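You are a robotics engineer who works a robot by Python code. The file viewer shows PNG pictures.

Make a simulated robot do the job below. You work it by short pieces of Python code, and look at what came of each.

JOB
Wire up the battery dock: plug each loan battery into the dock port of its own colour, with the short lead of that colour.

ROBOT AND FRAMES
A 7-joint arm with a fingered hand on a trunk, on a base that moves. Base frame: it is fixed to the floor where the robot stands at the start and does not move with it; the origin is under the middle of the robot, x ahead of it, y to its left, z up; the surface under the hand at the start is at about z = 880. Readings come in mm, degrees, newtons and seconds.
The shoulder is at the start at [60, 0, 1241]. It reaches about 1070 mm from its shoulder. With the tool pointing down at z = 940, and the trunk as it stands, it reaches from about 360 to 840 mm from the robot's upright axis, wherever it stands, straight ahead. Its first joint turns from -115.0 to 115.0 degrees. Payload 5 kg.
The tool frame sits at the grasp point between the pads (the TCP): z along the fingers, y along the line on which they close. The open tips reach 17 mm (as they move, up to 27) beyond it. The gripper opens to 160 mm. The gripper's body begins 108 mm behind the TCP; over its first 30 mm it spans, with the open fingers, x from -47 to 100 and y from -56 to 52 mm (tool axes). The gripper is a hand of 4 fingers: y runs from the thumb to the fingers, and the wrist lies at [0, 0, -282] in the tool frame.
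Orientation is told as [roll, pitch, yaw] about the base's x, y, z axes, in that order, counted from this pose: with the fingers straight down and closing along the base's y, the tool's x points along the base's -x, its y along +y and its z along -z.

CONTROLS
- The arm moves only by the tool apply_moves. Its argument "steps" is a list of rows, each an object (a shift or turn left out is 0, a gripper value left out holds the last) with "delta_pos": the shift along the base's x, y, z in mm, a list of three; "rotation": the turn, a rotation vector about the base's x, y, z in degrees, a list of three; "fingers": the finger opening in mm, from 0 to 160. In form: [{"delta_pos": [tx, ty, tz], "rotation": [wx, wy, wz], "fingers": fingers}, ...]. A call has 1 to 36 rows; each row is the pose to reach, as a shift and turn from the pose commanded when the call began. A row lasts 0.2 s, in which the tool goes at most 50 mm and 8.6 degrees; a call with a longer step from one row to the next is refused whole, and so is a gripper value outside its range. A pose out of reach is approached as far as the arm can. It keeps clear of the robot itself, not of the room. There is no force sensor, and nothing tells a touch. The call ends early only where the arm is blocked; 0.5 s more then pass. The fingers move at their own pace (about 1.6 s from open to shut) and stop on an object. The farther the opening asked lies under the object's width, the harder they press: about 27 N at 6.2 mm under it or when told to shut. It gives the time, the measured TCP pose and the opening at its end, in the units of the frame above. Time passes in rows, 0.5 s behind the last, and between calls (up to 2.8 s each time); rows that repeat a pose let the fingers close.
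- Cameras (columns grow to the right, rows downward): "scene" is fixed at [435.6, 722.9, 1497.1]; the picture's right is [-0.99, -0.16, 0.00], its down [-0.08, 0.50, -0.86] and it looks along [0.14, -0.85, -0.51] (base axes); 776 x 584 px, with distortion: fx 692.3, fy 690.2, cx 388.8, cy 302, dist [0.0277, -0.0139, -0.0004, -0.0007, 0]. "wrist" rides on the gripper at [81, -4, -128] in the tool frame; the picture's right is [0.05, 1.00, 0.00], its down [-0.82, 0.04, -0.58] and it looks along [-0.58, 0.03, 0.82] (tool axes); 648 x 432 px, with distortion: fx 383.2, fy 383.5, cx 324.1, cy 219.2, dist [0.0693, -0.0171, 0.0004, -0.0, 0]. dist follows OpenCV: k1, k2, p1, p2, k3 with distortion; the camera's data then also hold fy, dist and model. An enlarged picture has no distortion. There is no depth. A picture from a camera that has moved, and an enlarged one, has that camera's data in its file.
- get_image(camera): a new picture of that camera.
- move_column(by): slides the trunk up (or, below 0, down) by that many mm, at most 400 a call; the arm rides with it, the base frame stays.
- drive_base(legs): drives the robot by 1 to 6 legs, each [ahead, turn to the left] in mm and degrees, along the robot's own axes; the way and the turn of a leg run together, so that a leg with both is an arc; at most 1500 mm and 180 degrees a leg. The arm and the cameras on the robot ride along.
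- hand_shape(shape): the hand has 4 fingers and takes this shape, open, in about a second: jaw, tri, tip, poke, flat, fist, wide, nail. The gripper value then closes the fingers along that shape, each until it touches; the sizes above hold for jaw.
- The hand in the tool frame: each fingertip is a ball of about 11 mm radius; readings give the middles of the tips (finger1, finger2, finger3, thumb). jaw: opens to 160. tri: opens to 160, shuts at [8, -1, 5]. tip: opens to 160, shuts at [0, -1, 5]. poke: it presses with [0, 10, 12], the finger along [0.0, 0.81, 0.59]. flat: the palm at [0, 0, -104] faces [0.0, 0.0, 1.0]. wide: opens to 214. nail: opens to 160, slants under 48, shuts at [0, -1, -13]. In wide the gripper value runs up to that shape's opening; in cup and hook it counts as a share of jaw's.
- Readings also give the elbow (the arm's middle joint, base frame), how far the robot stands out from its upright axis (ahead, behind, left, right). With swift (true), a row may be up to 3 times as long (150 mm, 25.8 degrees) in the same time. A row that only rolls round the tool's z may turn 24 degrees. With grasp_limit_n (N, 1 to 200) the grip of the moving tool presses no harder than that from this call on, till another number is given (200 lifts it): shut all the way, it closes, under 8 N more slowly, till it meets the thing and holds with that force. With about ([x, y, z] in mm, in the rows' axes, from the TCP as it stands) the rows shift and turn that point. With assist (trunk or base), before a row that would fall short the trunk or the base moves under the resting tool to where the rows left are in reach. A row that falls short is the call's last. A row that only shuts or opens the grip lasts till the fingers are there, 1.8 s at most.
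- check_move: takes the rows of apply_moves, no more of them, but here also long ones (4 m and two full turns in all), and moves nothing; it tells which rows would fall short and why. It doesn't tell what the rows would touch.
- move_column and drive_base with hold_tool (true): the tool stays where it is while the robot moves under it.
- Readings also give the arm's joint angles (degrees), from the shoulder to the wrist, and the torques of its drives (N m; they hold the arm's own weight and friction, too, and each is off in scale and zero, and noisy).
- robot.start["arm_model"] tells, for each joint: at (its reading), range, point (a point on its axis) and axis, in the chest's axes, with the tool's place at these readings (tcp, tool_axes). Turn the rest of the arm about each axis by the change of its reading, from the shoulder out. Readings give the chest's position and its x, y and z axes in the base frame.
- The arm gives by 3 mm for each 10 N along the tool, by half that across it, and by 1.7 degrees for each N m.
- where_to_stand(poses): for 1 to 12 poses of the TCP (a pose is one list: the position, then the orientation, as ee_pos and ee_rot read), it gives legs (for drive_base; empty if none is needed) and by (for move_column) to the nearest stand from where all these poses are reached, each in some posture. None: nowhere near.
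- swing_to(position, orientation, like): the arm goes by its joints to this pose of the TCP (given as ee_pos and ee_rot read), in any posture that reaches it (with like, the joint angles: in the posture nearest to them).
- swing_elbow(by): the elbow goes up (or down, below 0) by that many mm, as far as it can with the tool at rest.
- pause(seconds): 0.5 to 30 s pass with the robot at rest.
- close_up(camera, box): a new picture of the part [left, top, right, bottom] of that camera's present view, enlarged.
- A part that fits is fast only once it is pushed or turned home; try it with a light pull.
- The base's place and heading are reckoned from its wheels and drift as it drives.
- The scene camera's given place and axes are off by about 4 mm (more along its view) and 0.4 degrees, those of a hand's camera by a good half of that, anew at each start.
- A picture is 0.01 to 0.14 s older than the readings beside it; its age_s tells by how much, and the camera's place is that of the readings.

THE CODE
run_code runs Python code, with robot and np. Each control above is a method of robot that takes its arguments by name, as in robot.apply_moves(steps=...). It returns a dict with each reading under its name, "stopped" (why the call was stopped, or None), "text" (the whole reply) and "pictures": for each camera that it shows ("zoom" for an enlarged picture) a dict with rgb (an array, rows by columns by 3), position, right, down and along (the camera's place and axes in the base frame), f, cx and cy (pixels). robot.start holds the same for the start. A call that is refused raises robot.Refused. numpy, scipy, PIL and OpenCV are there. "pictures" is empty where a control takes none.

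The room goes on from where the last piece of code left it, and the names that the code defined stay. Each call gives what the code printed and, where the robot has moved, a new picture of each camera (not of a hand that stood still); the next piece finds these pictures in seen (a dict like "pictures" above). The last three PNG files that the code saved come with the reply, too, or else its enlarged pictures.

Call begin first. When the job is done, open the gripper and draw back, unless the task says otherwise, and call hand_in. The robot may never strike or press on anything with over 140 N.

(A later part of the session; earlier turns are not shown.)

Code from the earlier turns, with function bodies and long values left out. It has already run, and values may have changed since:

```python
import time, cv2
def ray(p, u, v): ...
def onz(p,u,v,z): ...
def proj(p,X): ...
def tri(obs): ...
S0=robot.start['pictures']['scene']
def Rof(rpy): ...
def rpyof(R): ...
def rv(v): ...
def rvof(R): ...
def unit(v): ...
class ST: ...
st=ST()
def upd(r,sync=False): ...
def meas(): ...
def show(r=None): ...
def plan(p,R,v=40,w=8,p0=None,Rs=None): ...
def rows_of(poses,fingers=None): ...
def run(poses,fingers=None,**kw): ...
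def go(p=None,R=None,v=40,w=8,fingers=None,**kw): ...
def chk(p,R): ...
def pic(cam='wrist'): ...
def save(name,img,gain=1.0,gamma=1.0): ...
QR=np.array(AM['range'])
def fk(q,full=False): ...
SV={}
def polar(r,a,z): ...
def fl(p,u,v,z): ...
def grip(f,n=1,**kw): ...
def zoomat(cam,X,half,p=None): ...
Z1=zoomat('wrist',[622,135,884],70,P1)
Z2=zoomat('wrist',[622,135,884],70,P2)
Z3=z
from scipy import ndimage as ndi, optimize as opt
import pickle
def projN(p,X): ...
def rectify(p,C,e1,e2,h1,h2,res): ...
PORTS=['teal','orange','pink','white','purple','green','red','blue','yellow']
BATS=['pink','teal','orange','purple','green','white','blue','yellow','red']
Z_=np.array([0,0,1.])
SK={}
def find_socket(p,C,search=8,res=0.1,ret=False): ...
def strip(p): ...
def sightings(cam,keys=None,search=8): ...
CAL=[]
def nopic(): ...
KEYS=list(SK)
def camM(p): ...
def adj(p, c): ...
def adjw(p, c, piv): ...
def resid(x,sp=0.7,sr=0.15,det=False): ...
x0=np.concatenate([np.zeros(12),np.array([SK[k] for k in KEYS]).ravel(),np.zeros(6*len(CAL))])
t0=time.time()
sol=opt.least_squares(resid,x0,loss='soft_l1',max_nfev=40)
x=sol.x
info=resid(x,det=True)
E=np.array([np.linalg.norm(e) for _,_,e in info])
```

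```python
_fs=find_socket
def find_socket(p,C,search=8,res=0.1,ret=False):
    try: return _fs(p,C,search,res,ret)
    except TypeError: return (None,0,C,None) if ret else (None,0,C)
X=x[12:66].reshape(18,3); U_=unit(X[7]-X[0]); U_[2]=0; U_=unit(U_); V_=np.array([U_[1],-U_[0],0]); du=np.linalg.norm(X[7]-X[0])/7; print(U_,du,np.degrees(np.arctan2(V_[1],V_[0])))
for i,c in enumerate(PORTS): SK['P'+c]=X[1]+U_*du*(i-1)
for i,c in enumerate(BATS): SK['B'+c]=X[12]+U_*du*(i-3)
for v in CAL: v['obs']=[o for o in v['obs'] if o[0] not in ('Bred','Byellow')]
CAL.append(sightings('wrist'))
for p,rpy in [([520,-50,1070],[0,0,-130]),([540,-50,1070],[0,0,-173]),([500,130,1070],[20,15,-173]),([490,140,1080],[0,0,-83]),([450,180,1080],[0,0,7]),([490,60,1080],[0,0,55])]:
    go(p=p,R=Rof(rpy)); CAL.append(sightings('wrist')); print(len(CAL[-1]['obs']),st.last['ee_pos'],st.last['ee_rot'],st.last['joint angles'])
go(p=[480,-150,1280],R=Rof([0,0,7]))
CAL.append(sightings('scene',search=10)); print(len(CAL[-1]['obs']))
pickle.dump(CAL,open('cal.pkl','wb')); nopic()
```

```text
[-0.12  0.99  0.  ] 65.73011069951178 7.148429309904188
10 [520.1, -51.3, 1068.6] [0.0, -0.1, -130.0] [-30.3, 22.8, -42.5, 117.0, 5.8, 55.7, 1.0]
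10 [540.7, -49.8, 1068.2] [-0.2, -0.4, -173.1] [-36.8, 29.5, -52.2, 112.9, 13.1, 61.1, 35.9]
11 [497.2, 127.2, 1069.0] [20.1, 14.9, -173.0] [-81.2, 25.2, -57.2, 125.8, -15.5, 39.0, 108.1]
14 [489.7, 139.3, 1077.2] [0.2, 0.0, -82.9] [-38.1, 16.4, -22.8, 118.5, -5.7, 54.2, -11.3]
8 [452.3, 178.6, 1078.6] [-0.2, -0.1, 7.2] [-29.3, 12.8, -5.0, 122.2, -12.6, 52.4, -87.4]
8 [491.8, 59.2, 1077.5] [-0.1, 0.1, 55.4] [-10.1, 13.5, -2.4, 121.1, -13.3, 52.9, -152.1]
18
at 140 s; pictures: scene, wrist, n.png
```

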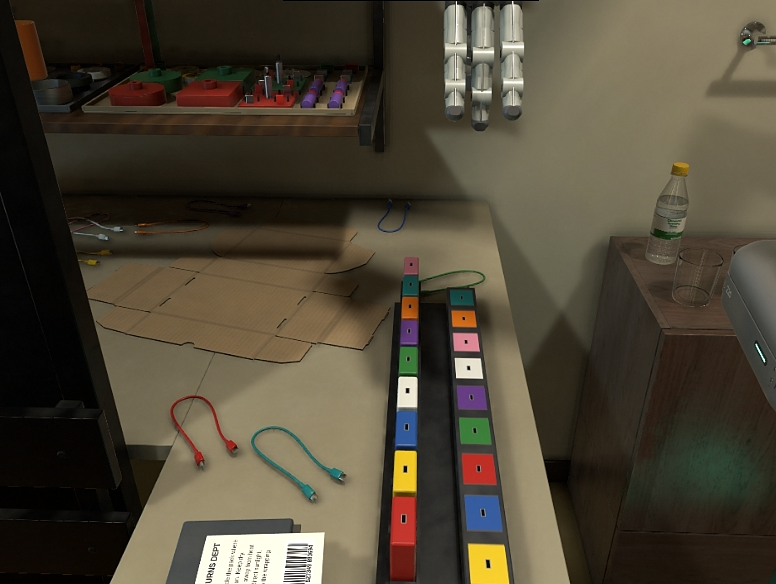

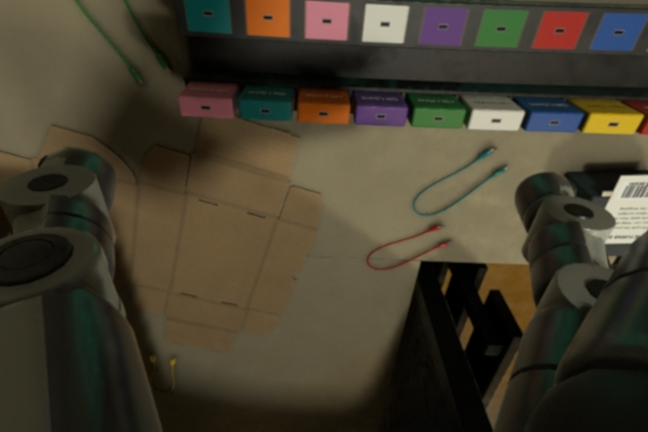

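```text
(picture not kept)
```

```python
VM=[]
for v in CAL:
    M=camM(v['P']); idx=np.array([KEYS.index(o[0]) for o in v['obs']])
    nr=np.array([[(o[2][0]-o[1]['cx'])/o[1]['f'],(o[2][1]-o[1]['cy'])/o[1]['f']] for o in v['obs']])
    VM.append((v['cam'],np.array(v['P']['position']),M,idx,nr,v['ee'][0],v['obs'][0][1]['f']))
def resid(x,sp=0.6,sr=0.06,det=False):
    cw=x[:6]; cs=x[6:12]; X=x[12:66].reshape(18,3); pv=x[66:].reshape(-1,6); res=[]
    Rw=rv(cw[3:]); Rs=rv(cs[3:]); RP=rv(pv[:,3:])
    for i,(cam,pos,M,idx,nr,piv,f) in enumerate(VM):
        if cam=='wrist':
            p=pos+M@cw[:3]; M2=RP[i]@M@Rw; p=piv+RP[i]@(p-piv)+pv[i,:3]
        else: p=pos+M@cs[:3]; M2=M@Rs
        c=(X[idx]-p)@M2; e=(c[:,:2]/c[:,2:]-nr)*f; res.append(e)
    if det: return res
    return np.concatenate([np.concatenate(res).ravel()/0.3,(pv/np.array([sp]*3+[sr]*3)).ravel(),cw/np.array([3,3,3,.4,.4,.4]),cs/np.array([5,5,8,.6,.6,.6])])
x0=np.concatenate([x[:12],np.array([SK[k] for k in KEYS]).ravel(),np.zeros(6*len(CAL))])
sol=opt.least_squares(resid,x0,loss='cauchy',f_scale=3,max_nfev=200); x=sol.x
np.set_printoptions(precision=3)
print('wrist',x[:6],'scene',x[6:12])
for i,e in enumerate(resid(x,det=True)): print(i,np.median(np.linalg.norm(e,axis=1)).round(2),np.linalg.norm(e,axis=1).max().round(2),x[66+6*i:72+6*i])
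X=x[12:66].reshape(18,3); print(X)
np.set_printoptions(precision=2)
```

```text
wrist [0.832 1.363 0.466 0.015 0.048 0.116] scene [-2.588 -0.839  5.067  0.09  -0.236  0.074]
0 0.14 0.28 [ 0.104  0.208  1.046  0.026 -0.005  0.068]
1 0.08 0.16 [-0.446  0.316 -0.735 -0.007 -0.004  0.038]
2 0.13 0.56 [ 0.184  0.891  1.117 -0.041  0.083  0.001]
3 0.08 0.28 [-0.395  0.858 -0.316 -0.037 -0.012 -0.001]
4 0.1 0.2 [-0.852 -0.113 -0.083  0.038 -0.008 -0.025]
5 0.13 0.18 [ 0.292 -0.465 -0.299  0.005 -0.04  -0.11 ]
6 0.12 0.16 [ 1.121  0.068  0.545  0.021 -0.013  0.019]
7 0.13 0.2 [-0.078 -0.507 -0.992  0.029  0.032 -0.029]
8 0.07 0.14 [ 0.091  0.215  0.048  0.007 -0.002 -0.027]
9 0.16 0.39 [-0.48  -0.098 -0.051  0.042  0.023  0.101]
10 0.1 0.24 [-0.014  1.132 -0.377 -0.074 -0.057 -0.038]
11 0.11 0.2 [ 0.226 -0.445  0.185 -0.072  0.023  0.036]
12 0.08 0.1 [-0.486 -0.734 -0.21  -0.025  0.002 -0.04 ]
13 0.07 0.2 [ 0.978 -1.189  0.393  0.038 -0.016  0.022]
14 0.15 0.28 [0. 0. 0. 0. 0. 0.]
[[ 484.253 -276.094  921.169]
 [ 476.138 -210.542  921.195]
 [ 468.021 -145.033  921.222]
 [ 459.896  -79.529  921.18 ]
 [ 451.78   -14.053  921.211]
 [ 443.647   51.419  921.188]
 [ 435.526  116.916  921.238]
 [ 427.402  182.398  921.147]
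 [ 419.281  247.876  921.137]
 [ 567.64  -265.736  981.15 ]
 [ 559.5   -200.174  981.213]
 [ 551.374 -134.681  981.19 ]
 [ 543.247  -69.188  981.195]
 [ 535.122   -3.711  981.163]
 [ 526.999   61.779  981.138]
 [ 518.882  127.261  981.11 ]
 [ 510.758  192.739  981.102]
 [ 502.623  258.172  981.114]]
at 140 s; pictures: none, as the robot has not moved
```

```python
CW=x[:6].copy(); CS=x[6:12].copy()
U_=unit((X[8]-X[0])*[1,1,0]); V_=np.array([U_[1],-U_[0],0]); YAW=np.degrees(np.arctan2(V_[1],V_[0]))
O_=X[4].copy(); O_[2]=0
def D(u,v,z): return O_+U_*u+V_*v+Z_*z
def toD(p): p=np.array(p)-O_; return np.array([p@U_,p@V_,p[2]])
def dirD(d): return np.array([d@U_,d@V_,d[2]])
for i,c in enumerate(PORTS): SK['P'+c]=D(66*(i-4),0,921.2)
for i,c in enumerate(BATS): SK['B'+c]=D(66*(i-4),84,981.2)
print(YAW,O_,max(np.linalg.norm(SK[k]-X[i]) for i,k in enumerate(KEYS)))
st.oR=np.eye(3); st.ot=np.zeros(3)   # world = oR@odo+ot
st.fix=np.zeros(3)
def meas(): return st.oR@np.array(st.last['ee_pos'])+st.ot, st.oR@Rof(st.last['ee_rot'])
def upd(r,sync=False):
    st.last=r
    if sync: st.p,st.R=meas()
    return r
def rows_of(poses,fingers=None):
    rows=[]
    for p,R in poses:
        row={'delta_pos':[float(x) for x in st.oR.T@(p-st.p)],'rotation':[float(x) for x in st.oR.T@rvof(R@st.R.T)]}
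        if fingers is not None: row['fingers']=float(fingers)
        rows.append(row)
    return rows
def corr(p,cam):
    q=adj(p,CW if cam=='wrist' else CS); q['cam']=cam
    if cam=='wrist':
        q['position']=st.oR@q['position']+st.ot
        for k in ('right','down','along'): q[k]=st.oR@q[k]
    q['ee']=meas(); return q
def pic(cam='wrist'): return corr(robot.get_image(camera=cam)['pictures'][cam],cam)
SC=corr(S0,'scene')
_w=robot.get_image(camera='wrist')['pictures']['wrist']; _w=adj(_w,CW); _p,_R=meas()
HE_p=_R.T@(_w['position']-_p); HE_M=_R.T@camM(_w); print(HE_p,HE_M)
WI={k:_w[k] for k in ('f','fy','cx','cy','dist')}
def wcam(p=None,R=None):
    if p is None: p,R=meas()
    M=R@HE_M; return dict(WI,position=p+R@HE_p,right=M[:,0],down=M[:,1],along=M[:,2])
def zoomat(cam,X,half=None,p=None):
    p=SC if cam=='scene' else wcam(); H,W=(584,776) if cam=='scene' else (432,648)
    half=half or W/12
    u,v=proj(p,X); hv=half*H/W
    u=min(max(u,half),W-half); v=min(max(v,hv),H-hv)
    return corr(robot.close_up(camera=cam,box=[int(round(u-half)),int(round(v-hv)),int(round(u+half)),int(round(v+hv))])['pictures']['zoom'],cam)
st.p=st.p+[0.3,-2,-2]
# plug model
DIM=dict(w=12.,t=6.5,L=19.,r=2.5,ws=8.3,ts=2.5,Ls=7.,re=1.0)
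def rrect(w,t,r,n=6):
    pts=[]
    for sx,sy,a0 in [(1,1,0),(-1,1,90),(-1,-1,180),(1,-1,270)]:
        for a in np.radians(a0+np.linspace(0,90,n)): pts.append([sx*(w/2-r)+r*np.cos(a),sy*(t/2-r)+r*np.sin(a)])
    return np.array(pts)
def model(d=None):
    d=d or DIM; B=[]
    for a in (0,45,90):
        ins=d['re']*(1-np.sin(np.radians(a))); dz=d['re']*(1-np.cos(np.radians(a)))
        c=rrect(d['w']-2*ins,d['t']-2*ins,max(d['r']-ins,.1))
        for z in (-dz,-d['L']+dz): B.append(np.c_[c,np.full(len(c),z)])
    c=rrect(d['ws'],d['ts'],d['ts']/2*.999); S=[np.c_[c,np.full(len(c),z)] for z in (0,d['Ls'])]
    a=np.linspace(0,2*np.pi,16,endpoint=False); Rl=[np.c_[r*np.cos(a),r*np.sin(a),np.full(16,z)] for r,z in ((2.7,-d['L']),(2.1,-d['L']-10))]
    return [np.vstack(B),np.vstack(S),np.vstack(Rl)]
def frame(a,w):
    a=unit(a); w=unit(w-a*(w@a)); return np.array([w,np.cross(a,w),a]).T
def draw(p,c,R,d=None,gamma=0.6,crop=None):
    im=(255*(p['rgb']/255.)**gamma).astype(np.uint8).copy()
    for P,col in zip(model(d),[(255,0,255),(255,255,0),(0,255,255)]):
        uv=projN(p,c+P@R.T); h=cv2.convexHull((uv*16).astype(np.int32)); cv2.polylines(im,[h],True,col,1,cv2.LINE_AA,4)
    if crop:
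        u,v=projN(p,c-R[:,2]*7)[0]; s=crop*p['f']/np.dot(c-p['position'],p['along'])
        Mx=np.array([[160/s,0,160-u*160/s],[0,160/s,160-v*160/s]]); im=cv2.warpAffine(im,Mx,(320,320),flags=cv2.INTER_LINEAR)
    return im
# fresh views of the outer teal plug
grip(100,2); TV=[]
go(p=[660,140,1150],R=Rof([0,0,0]))
for p,rpy in [([660,140,1000],[0,0,0]),([630,110,1000],[0,0,-90]),([600,160,1010],[0,0,-170])]:
    go(p=[p[0],p[1],1060]); go(R=Rof(rpy)); go(p=[p[0],p[1],1030]); TV.append(zoomat('wrist',[635,152,884]))
go(p=[600,0,1200],R=Rof([0,0,-90]))
TV.append(zoomat('scene',[635,152,884]))
save('a.png',np.vstack([np.hstack([TV[0]['rgb'],TV[1]['rgb']]),np.hstack([TV[2]['rgb'],TV[3]['rgb'][:432,:648]])]),gamma=0.6)
```

```text
7.0685402532358115 [451.78 -14.05   0.  ] 0.13984891972147737
[  77.99   -3.63 -129.67] [[ 0.05 -0.82 -0.58]
 [ 1.    0.04  0.03]
 [-0.   -0.58  0.82]]
Traceback (most recent call last):
  File "code22", line 79, in <module>
    save('a.png',np.vstack([np.hstack([TV[0]['rgb'],TV[1]['rgb']]),np.hstack([TV[2]['rgb'],TV[3]['rgb'][:432,:648]])]),gamma=0.6)
                                                                   ~~~~~~~~~^^^^^^^^^^^^^^^^^^^^^^^^^^^^^^^^^^^^^^^^
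ValueError: all the input array dimensions except for the concatenation axis must match exactly, but along dimension 0, the array at index 0 has size 436 and the array at index 1 has size 432
at 158 s; pictures: scene, wrist, 330_zoom.png, 334_zoom.png, 336_zoom.png
```

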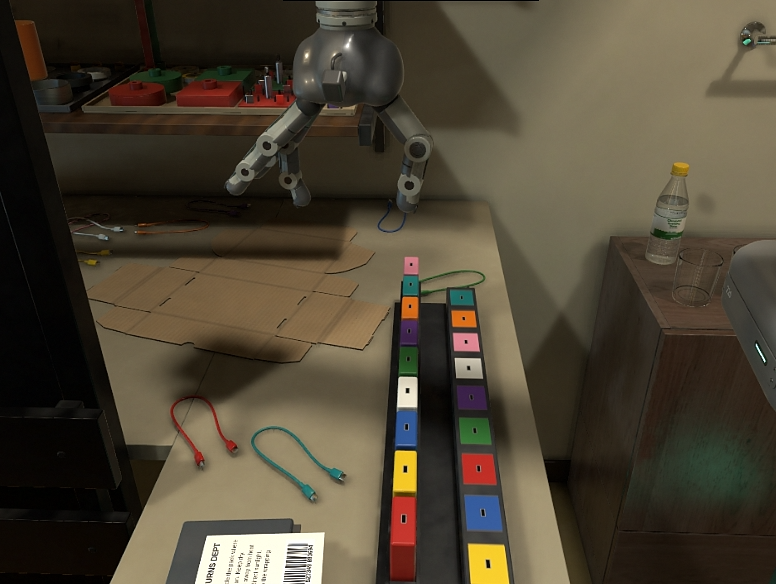

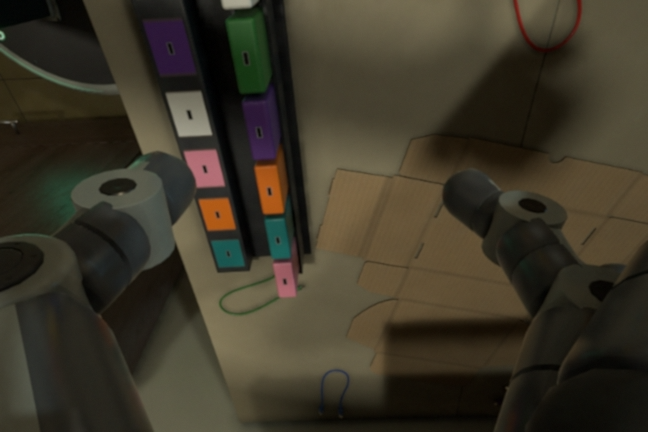

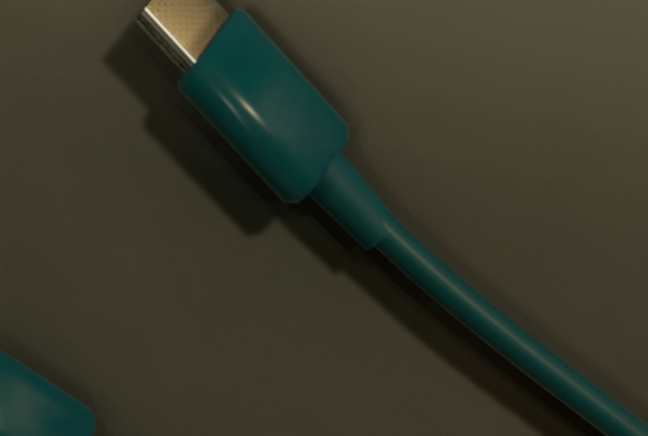

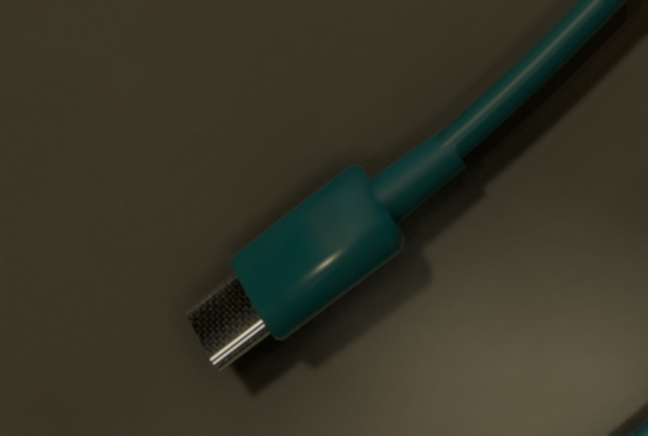

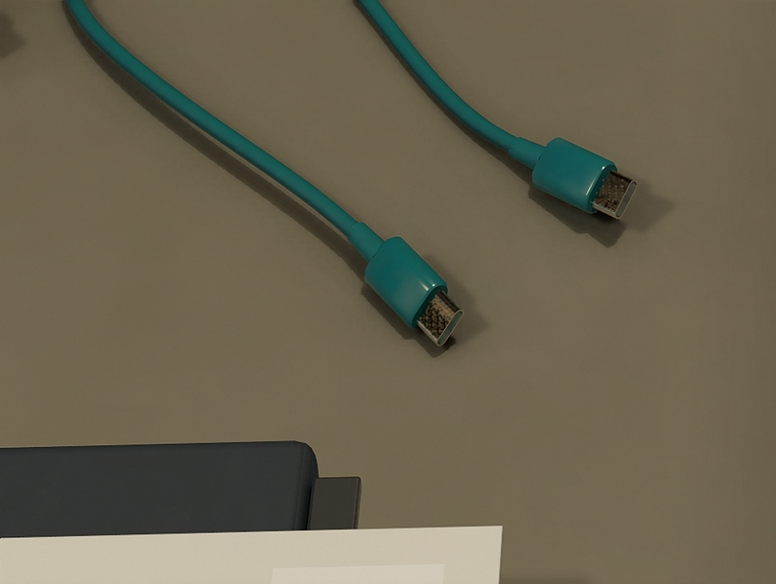

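```python
def feat(p):
    if 'F' not in p:
        g=ndi.gaussian_filter(p['rgb'].astype(np.float32),(1.0,1.0,0)); l=np.log(g+6); m=l.mean(2,keepdims=True)
        p['F']=np.concatenate([(l-m)*1.5,m*0.8],2).astype(np.float32)
    return p['F']
def inside(h,uv,m=0):
    e=np.roll(h,-1,0)-h; n=np.c_[e[:,1],-e[:,0]]; n/=np.linalg.norm(n,axis=1,keepdims=True)+1e-9
    if ((h.mean(0)-h)*n).sum(1).mean()>0: n=-n
    return (np.einsum('ijk,jk->ij',uv[:,None]-h[None],n).max(1)<m)
def outline(p,c,R,MD,step=0.6,off=0):
    sc=p['f']/np.dot(c-p['position'],p['along']); hs=[]; out=[]
    for P in MD:
        uv=projN(p,c+off+P@R.T); idx=cv2.convexHull(uv.astype(np.float32),returnPoints=False)[:,0]; hs.append((idx,uv[idx]))
    zc=(p['position']-c)@R[:,2]
    for k,(idx,h) in enumerate(hs):
        e=np.roll(h,-1,0)-h; L=np.linalg.norm(e,axis=1); cum=np.r_[0,np.cumsum(L)]
        s=np.arange(0,cum[-1],step*sc); j=np.clip(np.searchsorted(cum,s,side='right')-1,0,len(L)-1); f=(s-cum[j])/(L[j]+1e-9)
        uv=h[j]+e[j]*f[:,None]; n=np.c_[e[j,1],-e[j,0]]/(L[j,None]+1e-9)
        if ((uv-h.mean(0))*n).sum(1).mean()<0: n=-n
        i0=idx[j]; i1=idx[(j+1)%len(idx)]; keep=np.ones(len(uv),bool); zz=MD[k][i0,2]*(1-f)+MD[k][i1,2]*f
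        if k==0:
            keep&=~(inside(hs[2][1],uv,0.4*sc)&(zz<-8))
            if zc>0: keep&=~inside(hs[1][1],uv,0.4*sc)
        if k==1: keep&=~inside(hs[0][1],uv,0.4*sc) if zc<=0 else (zz>0.5)
        if k==2: keep&=~inside(hs[0][1],uv,0.4*sc)&(zz>MD[2][:,2].min()+0.5)&(zz<MD[2][:,2].max()-0.5)
        H,W=p['rgb'].shape[:2]; keep&=(uv[:,0]>4)&(uv[:,0]<W-5)&(uv[:,1]>4)&(uv[:,1]<H-5)
        if 'occ' in p: keep&=~p['occ'](c+off+(MD[k][i0]*(1-f[:,None])+MD[k][i1]*f[:,None])@R.T)
        out.append((i0[keep],i1[keep],f[keep],uv[keep],n[keep]))
    return out,sc
def search(p,uv,n,rng):
    F=feat(p); s=np.arange(-int(rng)-2,int(rng)+3,1.0); tg=np.c_[-n[:,1],n[:,0]]; prof=0
    for o in (-1.5,0,1.5):
        q=(uv[:,None]+s[None,:,None]*n[:,None]+o*tg[:,None]).astype(np.float32); prof=prof+cv2.remap(F,q[...,0],q[...,1],cv2.INTER_LINEAR,borderMode=cv2.BORDER_REPLICATE)/3
    g=np.linalg.norm(prof[:,2:]-prof[:,:-2],axis=2); s=s[1:-1]
    gw=g*np.exp(-0.5*(s/(rng*0.9))**2); j=np.clip(np.argmax(gw,1),1,len(s)-2); r=np.arange(len(j))
    a,b,c=g[r,j-1],g[r,j],g[r,j+1]; den=a-2*b+c; sub=np.where(den<-1e-6,0.5*(a-c)/np.where(den<-1e-6,den,1),0).clip(-1,1)
    return s[j]+sub,b
def fitplug(views,c,R,rngs=(3,2,1.5,1,0.7,0.5,0.4),dims=None,sv=0.6,prior=None):
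    d=dict(DIM); c=np.array(c,float); offs=np.zeros((len(views),3)); dk=dims or []
    svs=np.array([p.get('sv',sv if p['cam']=='wrist' else 0.3) for p in views])
    for rg in rngs:
        MD=model(d); data=[]
        for vi,p in enumerate(views):
            ol,sc=outline(p,c,R,MD,off=offs[vi])
            for k,(i0,i1,f,uv,n) in enumerate(ol):
                if len(uv)==0: continue
                s,g=search(p,uv,n,max(rg*sc,2)); w=np.sqrt(np.clip(g/0.25,0,1))*(1,0.8,0.6)[k]
                data.append((vi,k,i0,i1,f[:,None],uv+s[:,None]*n,n,w,sc,g))
        sig=max(rg*0.25,0.08)
        def fn(x,raw=False):
            cc=c+x[:3]; RR=R@rv(x[3:6]); o=x[6:6+3*len(views)].reshape(-1,3)
            M2=model(dict(d,**{k:d[k]+x[6+3*len(views)+i] for i,k in enumerate(dk)})) if dk else MD
            r=[]
            for vi,k,i0,i1,f,tg,n,w,sc,g in data:
                uv=projN(views[vi],cc+o[vi]+(M2[k][i0]*(1-f)+M2[k][i1]*f)@RR.T); e=((uv-tg)*n).sum(1)/sc
                r.append(np.c_[e,g] if raw else np.sign(e)*np.sqrt(np.log1p((e/sig)**2))*w)
            if raw: return np.vstack(r)
            r+= [(o/svs[:,None]).ravel(), x[:3]/6, x[3:6]/25, x[6+3*len(views):]/1.0]
            if prior: r.append(prior(cc,RR))
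            return np.concatenate(r)
        x=opt.least_squares(fn,np.r_[np.zeros(6),offs.ravel(),np.zeros(len(dk))],max_nfev=8,diff_step=None).x
        e=fn(x,True); c=c+x[:3]; R=R@rv(x[3:6]); offs=x[6:6+3*len(views)].reshape(-1,3)
        for i,k in enumerate(dk): d[k]+=x[6+3*len(views)+i]
    score=float(np.mean(np.exp(-0.5*(e[:,0]/0.12)**2)*np.clip(e[:,1]/0.25,0,1)))
    return dict(c=c,R=R,offs=offs,d=d,score=score)
def multi(views,c,a,rolls=(0,30,60,90,120,150),**kw):
    R=frame(a,np.cross(a,Z_) if abs(unit(a)[2])<0.95 else U_)
    res=[fitplug(views,c,R@rv([0,0,r]),**kw) for r in rolls]; res.sort(key=lambda f:-f['score']); return res
def sheet(views,f,name='a.png',crop=24):
    ims=[draw(p,f['c']+o,f['R'],f['d'],crop=crop) for p,o in zip(views,f['offs'])]
    save(name,np.hstack(ims))
def desc(f):
    R=f['R']; a=R[:,2]; h=unit(np.cross(a,Z_)); w=R[:,0]; roll=(np.degrees(np.arctan2(w@np.cross(a,h),w@h))+90)%180-90
    return f"c {f['c']} D {toD(f['c'])} az {np.degrees(np.arctan2(a[1],a[0])):.1f} el {np.degrees(np.arcsin(a[2])):.1f} roll {roll:.1f} score {f['score']:.2f}"
c0,e=tri([(TV[1],213,45),(TV[2],258,302),(TV[3],432,305)]); c1,e1=tri([(TV[1],322,172),(TV[2],382,197),(TV[3],382,255)]); print(c0,e,c1,e1,np.linalg.norm(c0-c1))
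t0=time.time(); res=multi(TV,c0,c0-c1); print(time.time()-t0)
for f in res: print(desc(f))
f=fitplug(TV,res[0]['c'],res[0]['R'],dims=list(DIM),rngs=(1.5,1.5,1,1,.7,.7,.5,.4,.3)); print(desc(f),f['d'],f['offs']); sheet(TV,f)
```

```text
[625.11 156.57 886.65] [1.14, 0.47, 0.7] [637.91 145.73 887.04] [0.36, 0.16, 0.48] 16.774853146280897
8.243210792541504
c [625.35 156.85 887.18] D [148.25 193.28 887.18] az 138.2 el 1.5 roll 70.7 score 0.52
c [625.36 156.79 887.06] D [148.19 193.29 887.06] az 138.2 el 1.5 roll 70.5 score 0.51
c [625.33 156.64 886.96] D [148.03 193.23 886.96] az 138.4 el 0.9 roll 70.8 score 0.49
c [625.   156.35 882.23] D [147.8  192.87 882.23] az 138.5 el -1.9 roll -55.3 score 0.42
c [625.13 156.85 882.9 ] D [148.27 193.06 882.9 ] az 138.6 el -1.6 roll -55.5 score 0.42
c [625.   156.35 882.22] D [147.79 192.88 882.22] az 138.6 el -1.8 roll -55.3 score 0.42
c [625.24 156.55 885.69] D [147.96 193.13 885.69] az 138.8 el -0.5 roll 62.0 score 0.76 {'w': np.float64(11.757836524127187), 't': np.float64(7.8718872461509335), 'L': np.float64(16.58687543308825), 'r': np.float64(4.649707371612698), 'ws': np.float64(9.792394000551326), 'ts': np.float64(-0.379492600348037), 'Ls': np.float64(7.245840631354668), 're': np.float64(0.7660882586204173)} [[ 1.07  0.19 -0.32]
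 [ 0.41  0.4  -0.13]
 [-0.53  0.22 -0.21]
 [-0.24 -0.21  0.17]]
at 158 s; pictures: a.png
```

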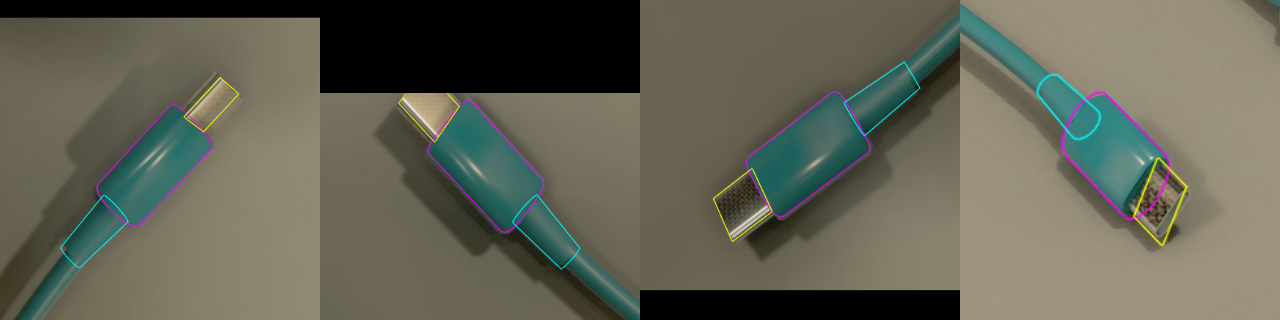

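```python
_rr=rrect
def rrect(w,t,r,n=6): return _rr(w,t,min(r,t/2*0.999),n)
DIM.update(w=12.,t=7.,L=16.6,r=3.0,ws=8.3,ts=2.5,Ls=7.,re=0.8)
f=fitplug(TV,f['c'],f['R'],dims=['w','t','L','r','Ls','re'],rngs=(1,1,.7,.7,.5,.5,.4,.3,.3)); print(desc(f),{k:round(float(v),2) for k,v in f['d'].items()},f['offs'])
f2=fitplug(TV,f['c'],f['R'],dims=['w','t','L','r','Ls','re','ws'],rngs=(.7,.7,.5,.5,.4,.3,.3,.3)); print(desc(f2),{k:round(float(v),2) for k,v in f2['d'].items()},f2['offs'])
ims=[draw(p,f['c']+o,f['R'],f['d'],crop=15) for p,o in zip(TV,f['offs'])]
save('a.png',cv2.resize(np.hstack(ims),None,fx=1.2,fy=1.2))
VV=[corr(Z1,'wrist'),corr(Z2,'wrist'),corr(Z3,'scene'),TV[3]]
c0,e=tri([(VV[1],131,302),(VV[2],545,262),(VV[3],606,190)]); c1,e1=tri([(VV[1],241,366),(VV[2],487,232)]); print(c0,e,c1,e1)
res=multi(VV[1:],c0,c0-c1); g=fitplug(VV[1:],res[0]['c'],res[0]['R'],dims=['w','t','L','r','Ls','re'],rngs=(1,1,.7,.7,.5,.5,.4,.3,.3)); print(desc(g),{k:round(float(v),2) for k,v in g['d'].items()}); sheet(VV[1:],g,'b.png',15)
```

```text
c [625.19 156.67 886.4 ] D [148.09 193.1  886.4 ] az 138.9 el 0.7 roll 65.0 score 0.74 {'w': 10.97, 't': 7.83, 'L': 16.68, 'r': 3.84, 'ws': 8.3, 'ts': 2.5, 'Ls': 6.91, 're': 0.86} [[ 0.89  0.09 -0.09]
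 [ 0.52  0.33  0.08]
 [-0.46  0.16 -0.34]
 [-0.24 -0.14  0.09]]
c [625.17 156.69 886.38] D [148.11 193.09 886.38] az 138.9 el 0.7 roll 65.1 score 0.74 {'w': 11.05, 't': 7.86, 'L': 16.77, 'r': 3.93, 'ws': 8.33, 'ts': 2.5, 'Ls': 6.88, 're': 0.93} [[ 0.89  0.11 -0.13]
 [ 0.51  0.34  0.07]
 [-0.46  0.16 -0.33]
 [-0.23 -0.15  0.1 ]]
[597.81 122.56 888.86] [0.09, 0.67, 0.61] [612.2  114.52 887.37] [0.09, 0.09]
c [598.41 122.82 889.41] D [117.79 162.36 889.41] az 147.0 el 11.8 roll 29.7 score 0.74 {'w': 10.9, 't': 7.99, 'L': 15.27, 'r': 4.58, 'ws': 8.3, 'ts': 2.5, 'Ls': 7.36, 're': 0.42}
at 158 s; pictures: a.png, b.png
```

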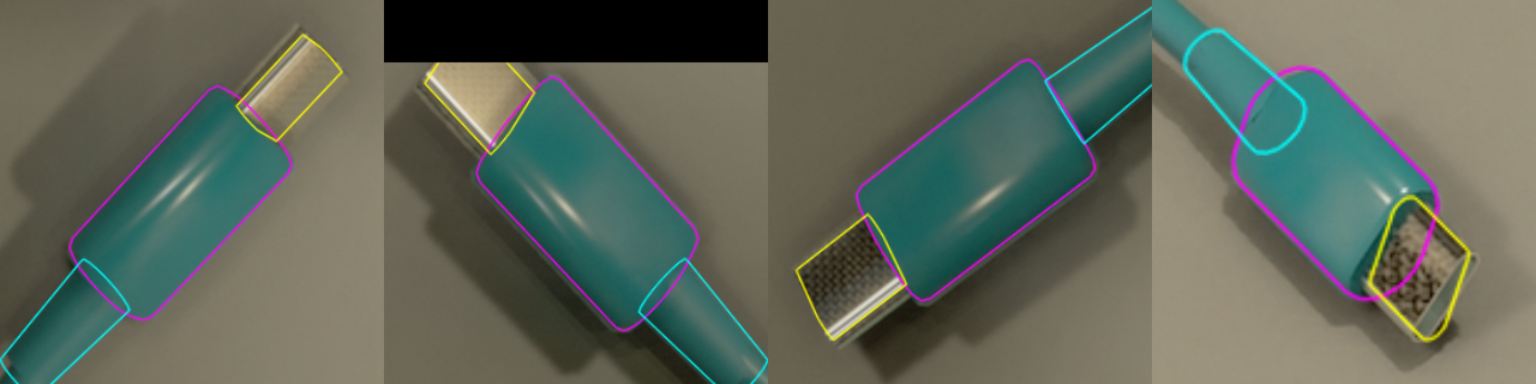

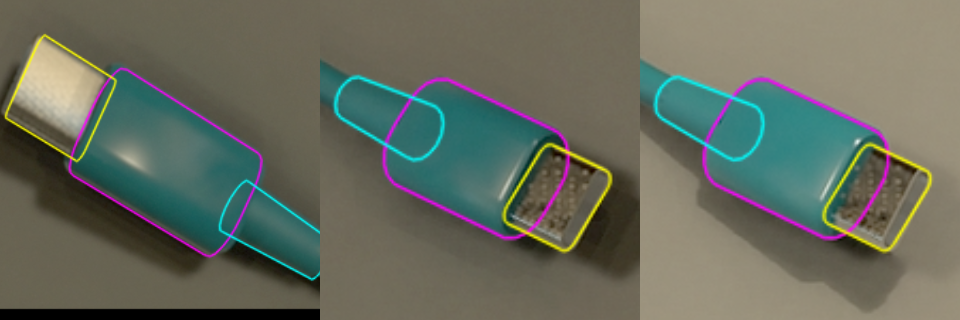

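```python
def topmap(p,u0,u1,v0,v1,z=881.2,res=1.0,grid=50,gamma=0.6):
    # picture: up = +v (away), left = +u
    im,uv=rectify(p,D((u0+u1)/2,(v0+v1)/2,z),-U_,-V_,(u1-u0)/2,(v1-v0)/2,res)
    H,W=p['rgb'].shape[:2]; im=(255*(im/255.)**gamma).astype(np.uint8); im[(uv[...,0]<0)|(uv[...,0]>W)|(uv[...,1]<0)|(uv[...,1]>H)]=0
    if grid:
        ov=im.copy()
        for u in range(int(np.ceil(u0/grid))*grid,int(u1)+1,grid):
            xx=int((u1-u)/res); cv2.line(ov,(xx,0),(xx,im.shape[0]),(255,255,255),1); cv2.putText(im,str(u),(xx+2,12),0,0.38,(255,255,0),1); cv2.putText(ov,str(u),(xx+2,12),0,0.38,(255,255,0),1)
        for v in range(int(np.ceil(v0/grid))*grid,int(v1)+1,grid):
            yy=int((v1-v)/res); cv2.line(ov,(0,yy),(im.shape[1],yy),(255,255,255),1); cv2.putText(im,str(v),(2,yy-2),0,0.38,(255,255,0),1); cv2.putText(ov,str(v),(2,yy-2),0,0.38,(255,255,0),1)
        im=cv2.addWeighted(im,0.8,ov,0.2,0)
    return im
C35=corr(SV['d35'],'wrist'); Cm35=corr(SV['d-35'],'wrist')
def F_(p,u,v): return (p,647-u,431-v)
def td(*o): X,e=tri(o); return toD(X),e
print('box corners',td((SC,184,522),F_(C35,443,187)),td((SC,291,519),F_(C35,407,255)))
print('box top from C35 z=960',[toD(onz(*F_(C35,u,v),950)) for u,v in [(367,157),(443,187),(407,255),(335,220),(338,241),(391,266)]])
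print('shelf corner',td((SC,360,127),F_(Cm35,277,48)),td((SC,371,126),F_(Cm35,287,50)), td((SC,371,147),F_(Cm35,289,75)))
print('table',[toD(onz(SC,u,v,881.2)) for u,v in [(489,200),(568,583),(112,583),(177,446),(200,197),(126,446)]],toD([309,376,880]))
grip(160,2)
go(p=[640,-100,1230],R=Rof([0,10,7])); M1=pic()
go(p=[600,120,1230],R=Rof([0,10,7])); M2=pic()
save('a.png',topmap(M1,-500,300,-100,600)); save('b.png',topmap(SC,-800,400,-100,1000,res=1.3,grid=100))
```

```text
box corners (array([248.97, 304.27, 950.97]), [0.16, 0.16]) (array([247.57, 190.79, 954.16]), [6.45, 6.45])
box top from C35 z=960 [array([367.01, 295.08, 950.  ]), array([248.99, 304.72, 950.  ]), array([248.75, 185.62, 950.  ]), array([356.6 , 181.02, 950.  ]), array([337.48, 156.09, 950.  ]), array([260.18, 161.21, 950.  ])]
shelf corner (array([-359.65,  167.22, 1173.88]), [2.85, 2.85]) (array([-361.64,  151.74, 1177.4 ]), [0.13, 0.13]) (array([-361.69,  153.17, 1144.08]), [1.35, 1.35])
table [array([-789.07,  -91.32,  881.2 ]), array([251.95, -85.65, 881.2 ]), array([269.24, 383.51, 881.2 ]), array([ 63.64, 379.85, 881.2 ]), array([-783.79,  585.86,  881.2 ]), array([ 65.8, 445.3, 881.2])] [404.66 -93.7  880.  ]
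at 164 s; pictures: scene, wrist, a.png, b.png
```

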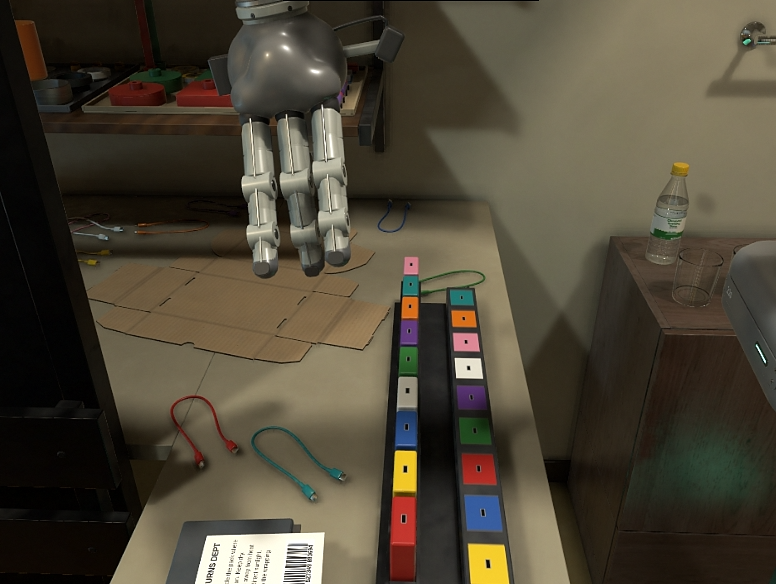

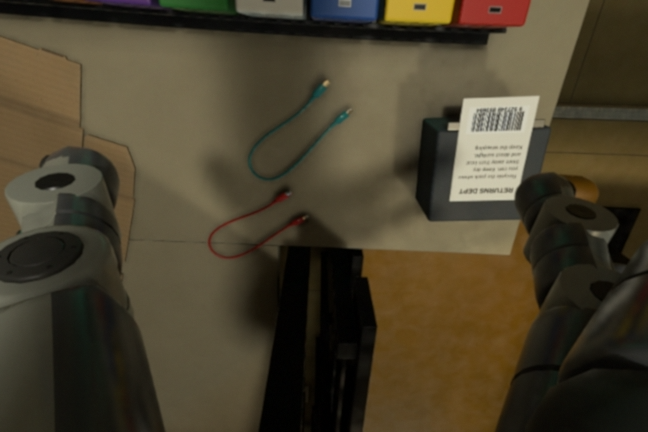

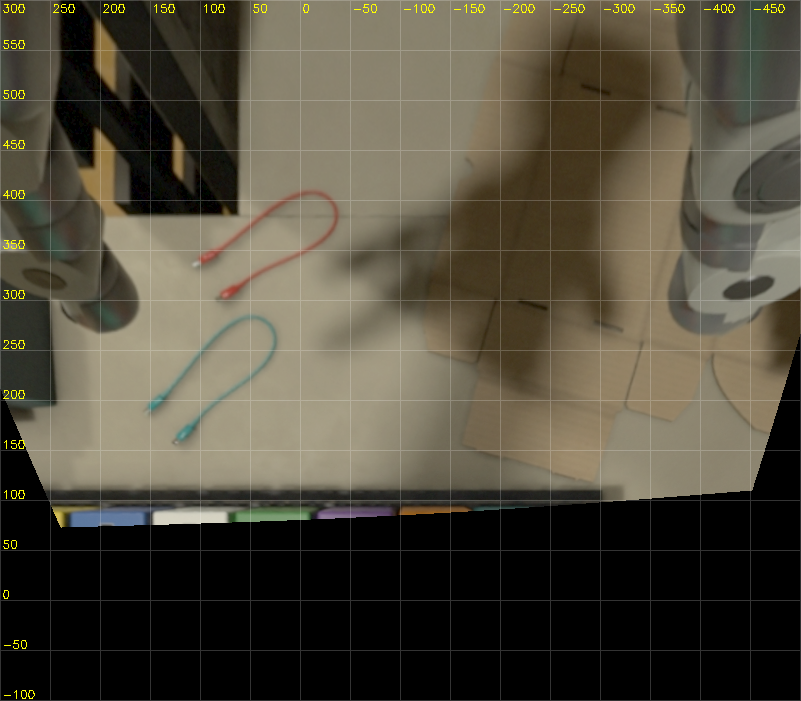

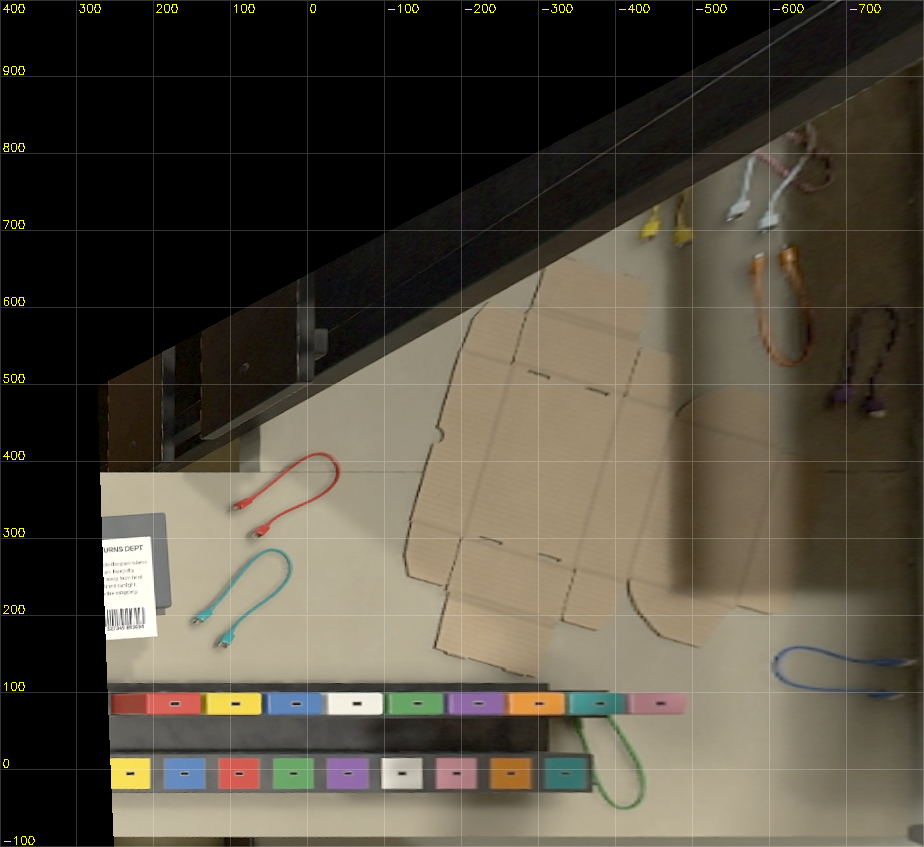

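```python
TZ=881.2
BOX={'table':[(-790,406),(-93,386),(850,TZ)],'table2':[(-790,64),(386,1500),(850,TZ)],'wall':[(-1500,-788),(-1500,1500),(0,2500)],
 'dock':[(-302,302),(-30,29),(880,921.2)],'tray':[(-320,320),(29,112),(880,888)],'rack':[(-302,302),(66,102),(880,930)],'bats':[(-295,295),(70.5,97.5),(880,981.2)],
 'box':[(245,370),(180,308),(880,953)],'label':[(256,342),(154,200),(945,958)],'panel':[(64,290),(400,1500),(0,1800)],'shelf':[(-790,-358),(148,1500),(1141,1800)],
 'cab':[(-900,-360),(-1500,-335),(0,800)],'cabstuff':[(-900,-430),(-1500,-380),(0,1050)]}
def seg(a,b,r0,r1=None,n=None):
    a=np.array(a,float);b=np.array(b,float); r1=r0 if r1 is None else r1; n=n or int(max(2,np.linalg.norm(b-a)/(0.5*min(r0,r1))+1))
    return [np.r_[a+(b-a)*t,r0+(r1-r0)*t] for t in np.linspace(0,1,n)]
def hand(g,shape='tip'):
    P={}
    if shape=='nail':
        yt=-(g/2+12.5); yf=g/2+10
        P['thumb']=seg([0,yt,-14],[0,yt-26,-22],12,13)+seg([0,yt-26,-22],[0,yt-46,-55],13,14)+seg([0,yt-46,-55],[0,-42,-105],14,16)
        P['finger']=seg([0,yf,-12],[0,yf+26,-22],10,12)+seg([0,yf+26,-22],[0,yf+45,-58],12,13)+seg([0,yf+45,-58],[0,40,-100],13,14)
    else:
        yt=-(g/2+12); yf=g/2+10
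        P['thumb']=seg([0,yt,4],[0,yt-13,-20],12,13)+seg([0,yt-13,-20],[0,yt-39+g*.12,-52],13,15)+seg([0,yt-39+g*.12,-52],[0,-43,-107],15,16)
        P['finger']=seg([0,yf,6.3],[0,yf+19,-13],10,12)+seg([0,yf+19,-13],[0,yf+35-g*.1,-53],12,13)+seg([0,yf+35-g*.1,-53],[0,40,-100],13,14)
    P['outer']=sum([seg([x,125,-14],[x,108,-35],10,12)+seg([x,108,-35],[x,82,-65],12,13)+seg([x,82,-65],[x,42,-100],13,14) for x in (-30,30)],[])
    P['body']=[np.array([x,y,z,32.]) for x in (-18,0,18) for y in (-24,0,22) for z in (-130,-150)]+seg([0,0,-170],[0,0,-215],36)+seg([0,0,-230],[0,0,-282],46,52)
    P['cam']=[np.array([86,-4,-136,18.])]+seg([50,-4,-140],[80,-4,-140],8)+seg([60,-4,-160],[85,-4,-158],6)
    return {k:np.array(v) for k,v in P.items()}
DM=np.array([U_,V_,Z_])
def boxd(Pd,b):
    lo=np.array([x[0] for x in b]); hi=np.array([x[1] for x in b]); q=np.maximum(lo-Pd,Pd-hi)
    return np.linalg.norm(np.maximum(q,0),axis=1)+np.minimum(q.max(1),0)
def clear(p,R,g=20,shape='tip',lim=25,extra=None):
    out=[]; H=hand(g,shape); parts={k:np.c_[p+S[:,:3]@R.T,S[:,3]] for k,S in H.items()}
    if extra: parts.update(extra)
    for k,S in parts.items():
        Pd=(S[:,:3]-O_)@DM.T
        for n,b in BOX.items():
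            d=(boxd(Pd,b)-S[:,3]).min()
            if d<lim: out.append((round(float(d),1),k,n))
    return sorted(out)
def pickR(az,th,rho=0,side=1):
    # az: plug heading in the base frame; hand leans back over the cable by th; side=1: camera on the tip side; rho lifts the finger side
    a=np.array([np.cos(np.radians(az)),np.sin(np.radians(az)),0]); z=a*np.sin(np.radians(th))-Z_*np.cos(np.radians(th))
    xx=side*(a*np.cos(np.radians(th))+Z_*np.sin(np.radians(th))); y=np.cross(z,xx); R=np.array([xx,y,z]).T
    ax=np.cross(y,Z_); return rv(unit(ax)*rho)@R
PIN=np.array([0,-1,5.])
R=pickR(147,45,4); G=np.array([598.4,122.8,0])-11*np.array([np.cos(np.radians(147)),np.sin(np.radians(147)),0]); G[2]=TZ+12.5
p=G-R@PIN; print(rpyof(R),p,clear(p,R,26)); print(chk(p,R))
```

```text
[  5.65  44.86 -29.01] [611.   115.51 897.3 ] [(-0.5, 'thumb', 'table'), (3.3, 'finger', 'table'), (3.5, 'outer', 'table'), (25.0, 'outer', 'box')]
every row is in reach
fingertips at the last pose, as now bent (base frame): [[668.0, 225.0, 939.0], [656.0, 194.0, 900.0], [703.0, 203.0, 895.0], [558.0, 41.0, 888.0]]
at 164 s; pictures: scene, wrist
```

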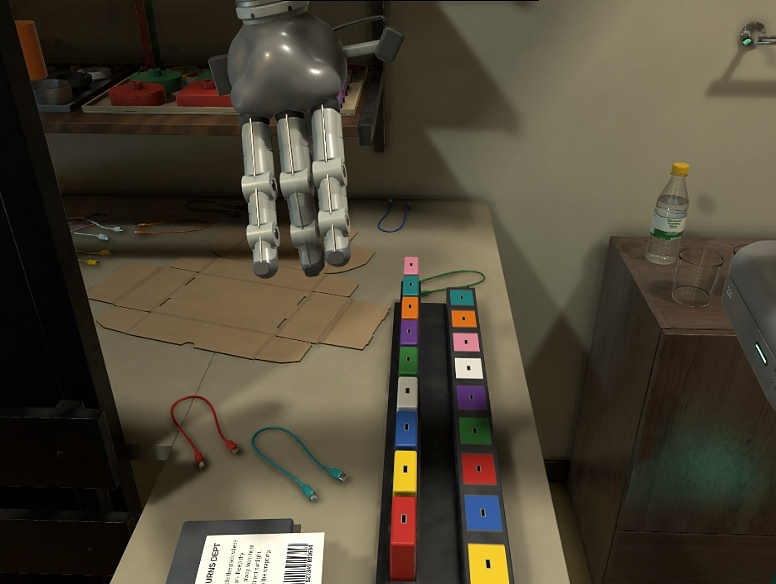

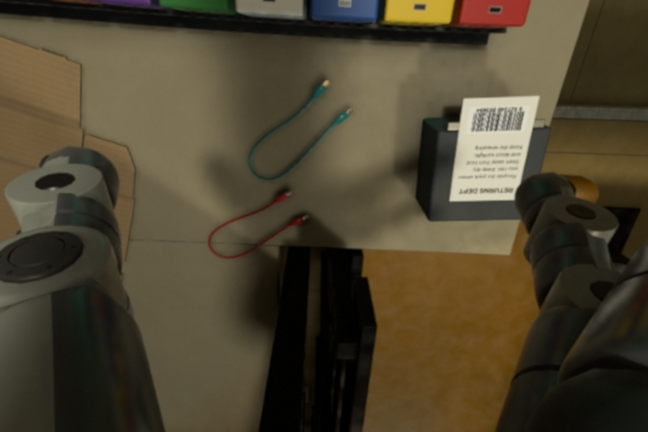

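```python
def chestT():
    r=st.last; return st.oR@np.array(r['chest position'])+st.ot, st.oR@np.array(r['chest axes']).T
def ik(p,R,q0,T=None,it=60,bias=0.0):
    cp,cR=T or chestT(); p=cR.T@(p-cp); R=cR.T@R; q=np.array(q0,float)
    for _ in range(it):
        pp,RR,pts,axs=fk(q,True); e=np.r_[(p-pp)/300,np.radians(rvof(R@RR.T))]
        if np.linalg.norm(e)<2e-3: break
        J=np.r_[np.cross(axs,pp-pts).T/300,axs.T]; Wt=np.ones(7)
        for k in range(3):
            dq=Wt*(J*Wt).T.dot(np.linalg.solve((J*Wt)@(J*Wt).T+1e-3*np.eye(6),e)); dq=np.degrees(dq); dq*=min(1,15/np.abs(dq).max())
            bad=((q+dq<QR[:,0])|(q+dq>QR[:,1]))&(Wt>0)
            if not bad.any(): break
            Wt[bad]=0
        q=np.clip(q+dq,QR[:,0],QR[:,1])
    return q,np.linalg.norm(e)
def armS(q,T=None):
    cp,cR=T or chestT(); pp,RR,pts,axs=fk(q,True); P=cp+pts@cR.T
    return {'upper':np.array(seg(P[1],P[3],68,62,6)),'fore':np.array(seg(P[3],P[4],62,58,3)+seg(P[4],P[5],58,52,8))}
def pathclear(poses,g=None,lim=8):
    q=st.last['joint angles']; worst={}
    g=st.last['finger_gap'] if g is None else g
    for p,R in poses:
        q,e=ik(p,R,q)
        for d,k,n in clear(p,R,g,st.last['shape'],lim+20,armS(q)):
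            if d<lim+(20 if k in('upper','fore') else 0): worst[(k,n)]=min(worst.get((k,n),1e9),d)
    return worst
def go(p=None,R=None,v=40,w=8,fingers=None,check=True,lim=8,**kw):
    p=st.p if p is None else np.array(p,float); R=st.R if R is None else R
    P=plan(p,R,v,w)
    if check:
        wc=pathclear(P,max(fingers or 0,st.last['finger_gap']),lim)
        if wc: raise RuntimeError(f'path not clear: {wc}')
    return run(P,fingers,**kw)
def settle(p=None,R=None):
    # one correction toward a wanted true pose
    pm,Rm=meas(); run([(st.p+(p-pm),st.R)])
go(p=[620,80,1100],fingers=26); go(p=p+[0,0,150],R=R); go(p=p+[0,0,30],v=25); show(); print(meas()[0]-st.p)
H1=zoomat('wrist',[598,123,888],70); H2=zoomat('scene',G+[0,0,10])
save('a.png',H1['rgb'],gamma=.6); save('b.png',H2['rgb'],gamma=.6)
```

```text
t 168.5 pos [609.8, 116.8, 927.3] rot [5.9, 44.9, -28.5] gap 25.5 stop None
  q [-5.0, 69.9, -10.5, 58.8, -4.0, 113.9, -109.7] elbow [432.7, 22.3, 1334.1] base [-0.5, -2.2, 0.0] chest [0.7, 0.3, 1239.0] out [836.0, 302.0, 345.0, 345.0]
[-1.2   1.29  0.  ]
at 169 s; pictures: scene, wrist, a.png, b.png
```

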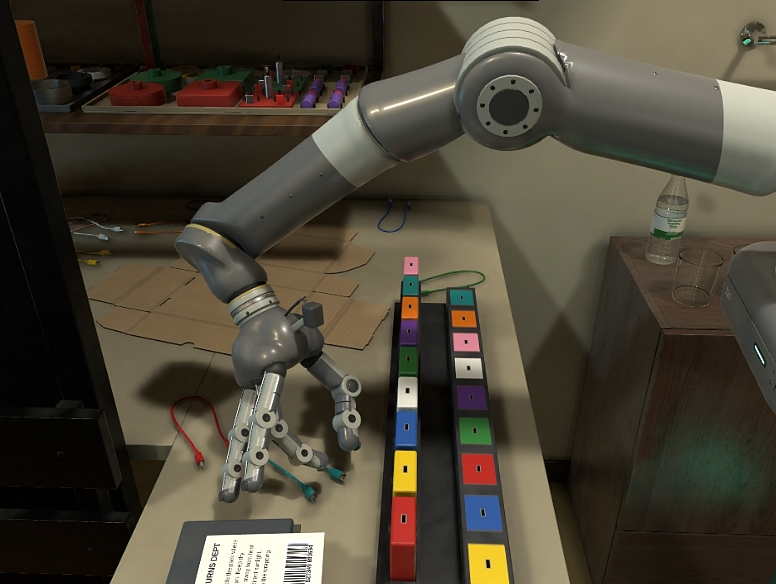

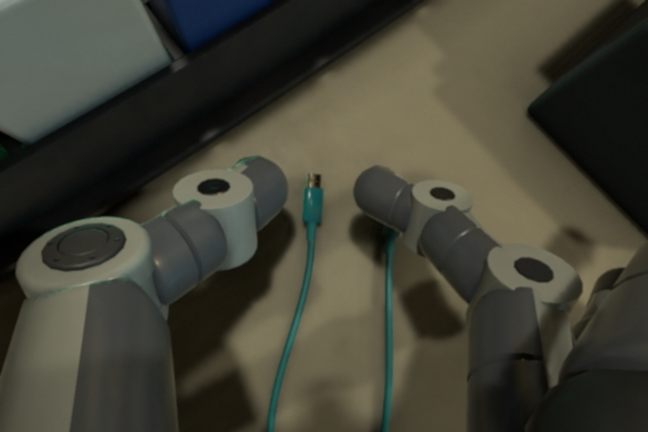

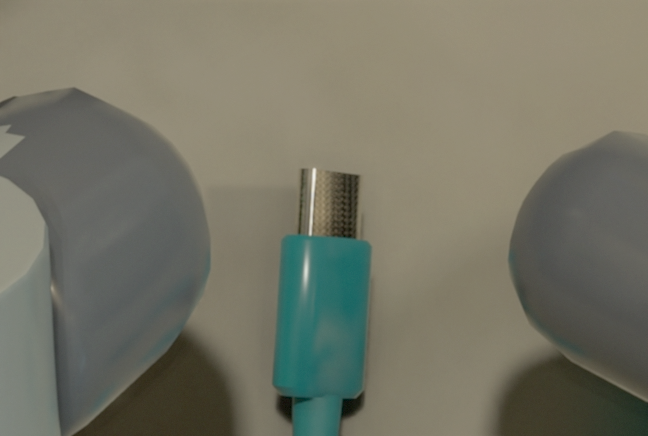

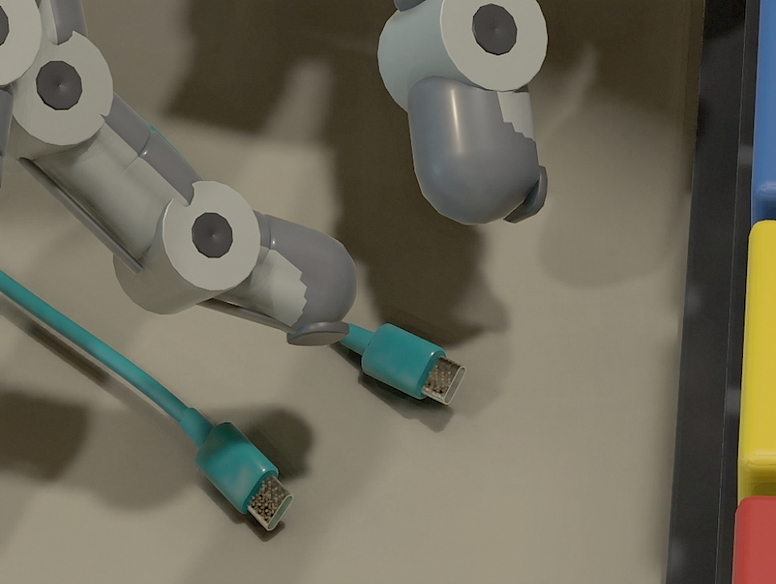

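```python
DIM.update(w=12.,t=6.6,L=16.6,r=3.0,ws=8.3,ts=2.5,Ls=7.,re=0.8)
V3=[H1,H2,VV[1]]
g=fitplug(V3,g['c'],g['R']); print(desc(g))
g2=fitplug(V3,g['c'],g['R'],dims=['w','t','L','r','Ls','re'],rngs=(.7,.7,.5,.5,.4,.3,.3)); print(desc(g2),{k:round(float(v),2) for k,v in g2['d'].items()},g2['offs']); sheet(V3,g2,'a.png',14)
G=g['c']-11*g['R'][:,2]; print(G); G[2]=TZ+12.5
p=G-R@PIN
pm,Rm=meas(); off=st.p-(pm-g['offs'][0]*0.7); print(off)
run(plan(p+off+[0,0,3],R,v=10)); show()
H3=zoomat('wrist',G,70); H4=zoomat('scene',G)
save('b.png',H3['rgb'],gamma=.6); save('c.png',H4['rgb'],gamma=.6)
```

```text
c [598.28 122.69 888.59] D [117.68 162.21 888.59] az 146.8 el 12.6 roll 56.6 score 0.59
c [598.17 123.26 889.72] D [118.25 162.17 889.72] az 147.2 el 12.4 roll 44.8 score 0.77 {'w': 11.31, 't': 5.62, 'L': 16.69, 'r': 2.61, 'ws': 8.3, 'ts': 2.5, 'Ls': 7.0, 're': 0.95} [[ 0.68  0.27 -0.56]
 [-0.16 -0.04 -0.02]
 [-0.06 -0.12  0.64]]
[607.25 116.8  886.19]
[ 1.71 -0.73  0.76]
t 169.5 pos [610.6, 116.8, 901.2] rot [6.0, 44.8, -28.5] gap 25.5 stop None
  q [-4.5, 72.9, -10.0, 56.7, -3.2, 112.4, -109.2] elbow [440.7, 23.6, 1310.6] base [-0.5, -2.2, 0.0] chest [0.8, 0.2, 1239.0] out [837.0, 302.0, 345.0, 345.0]
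at 170 s; pictures: scene, wrist, a.png, b.png, c.png
```

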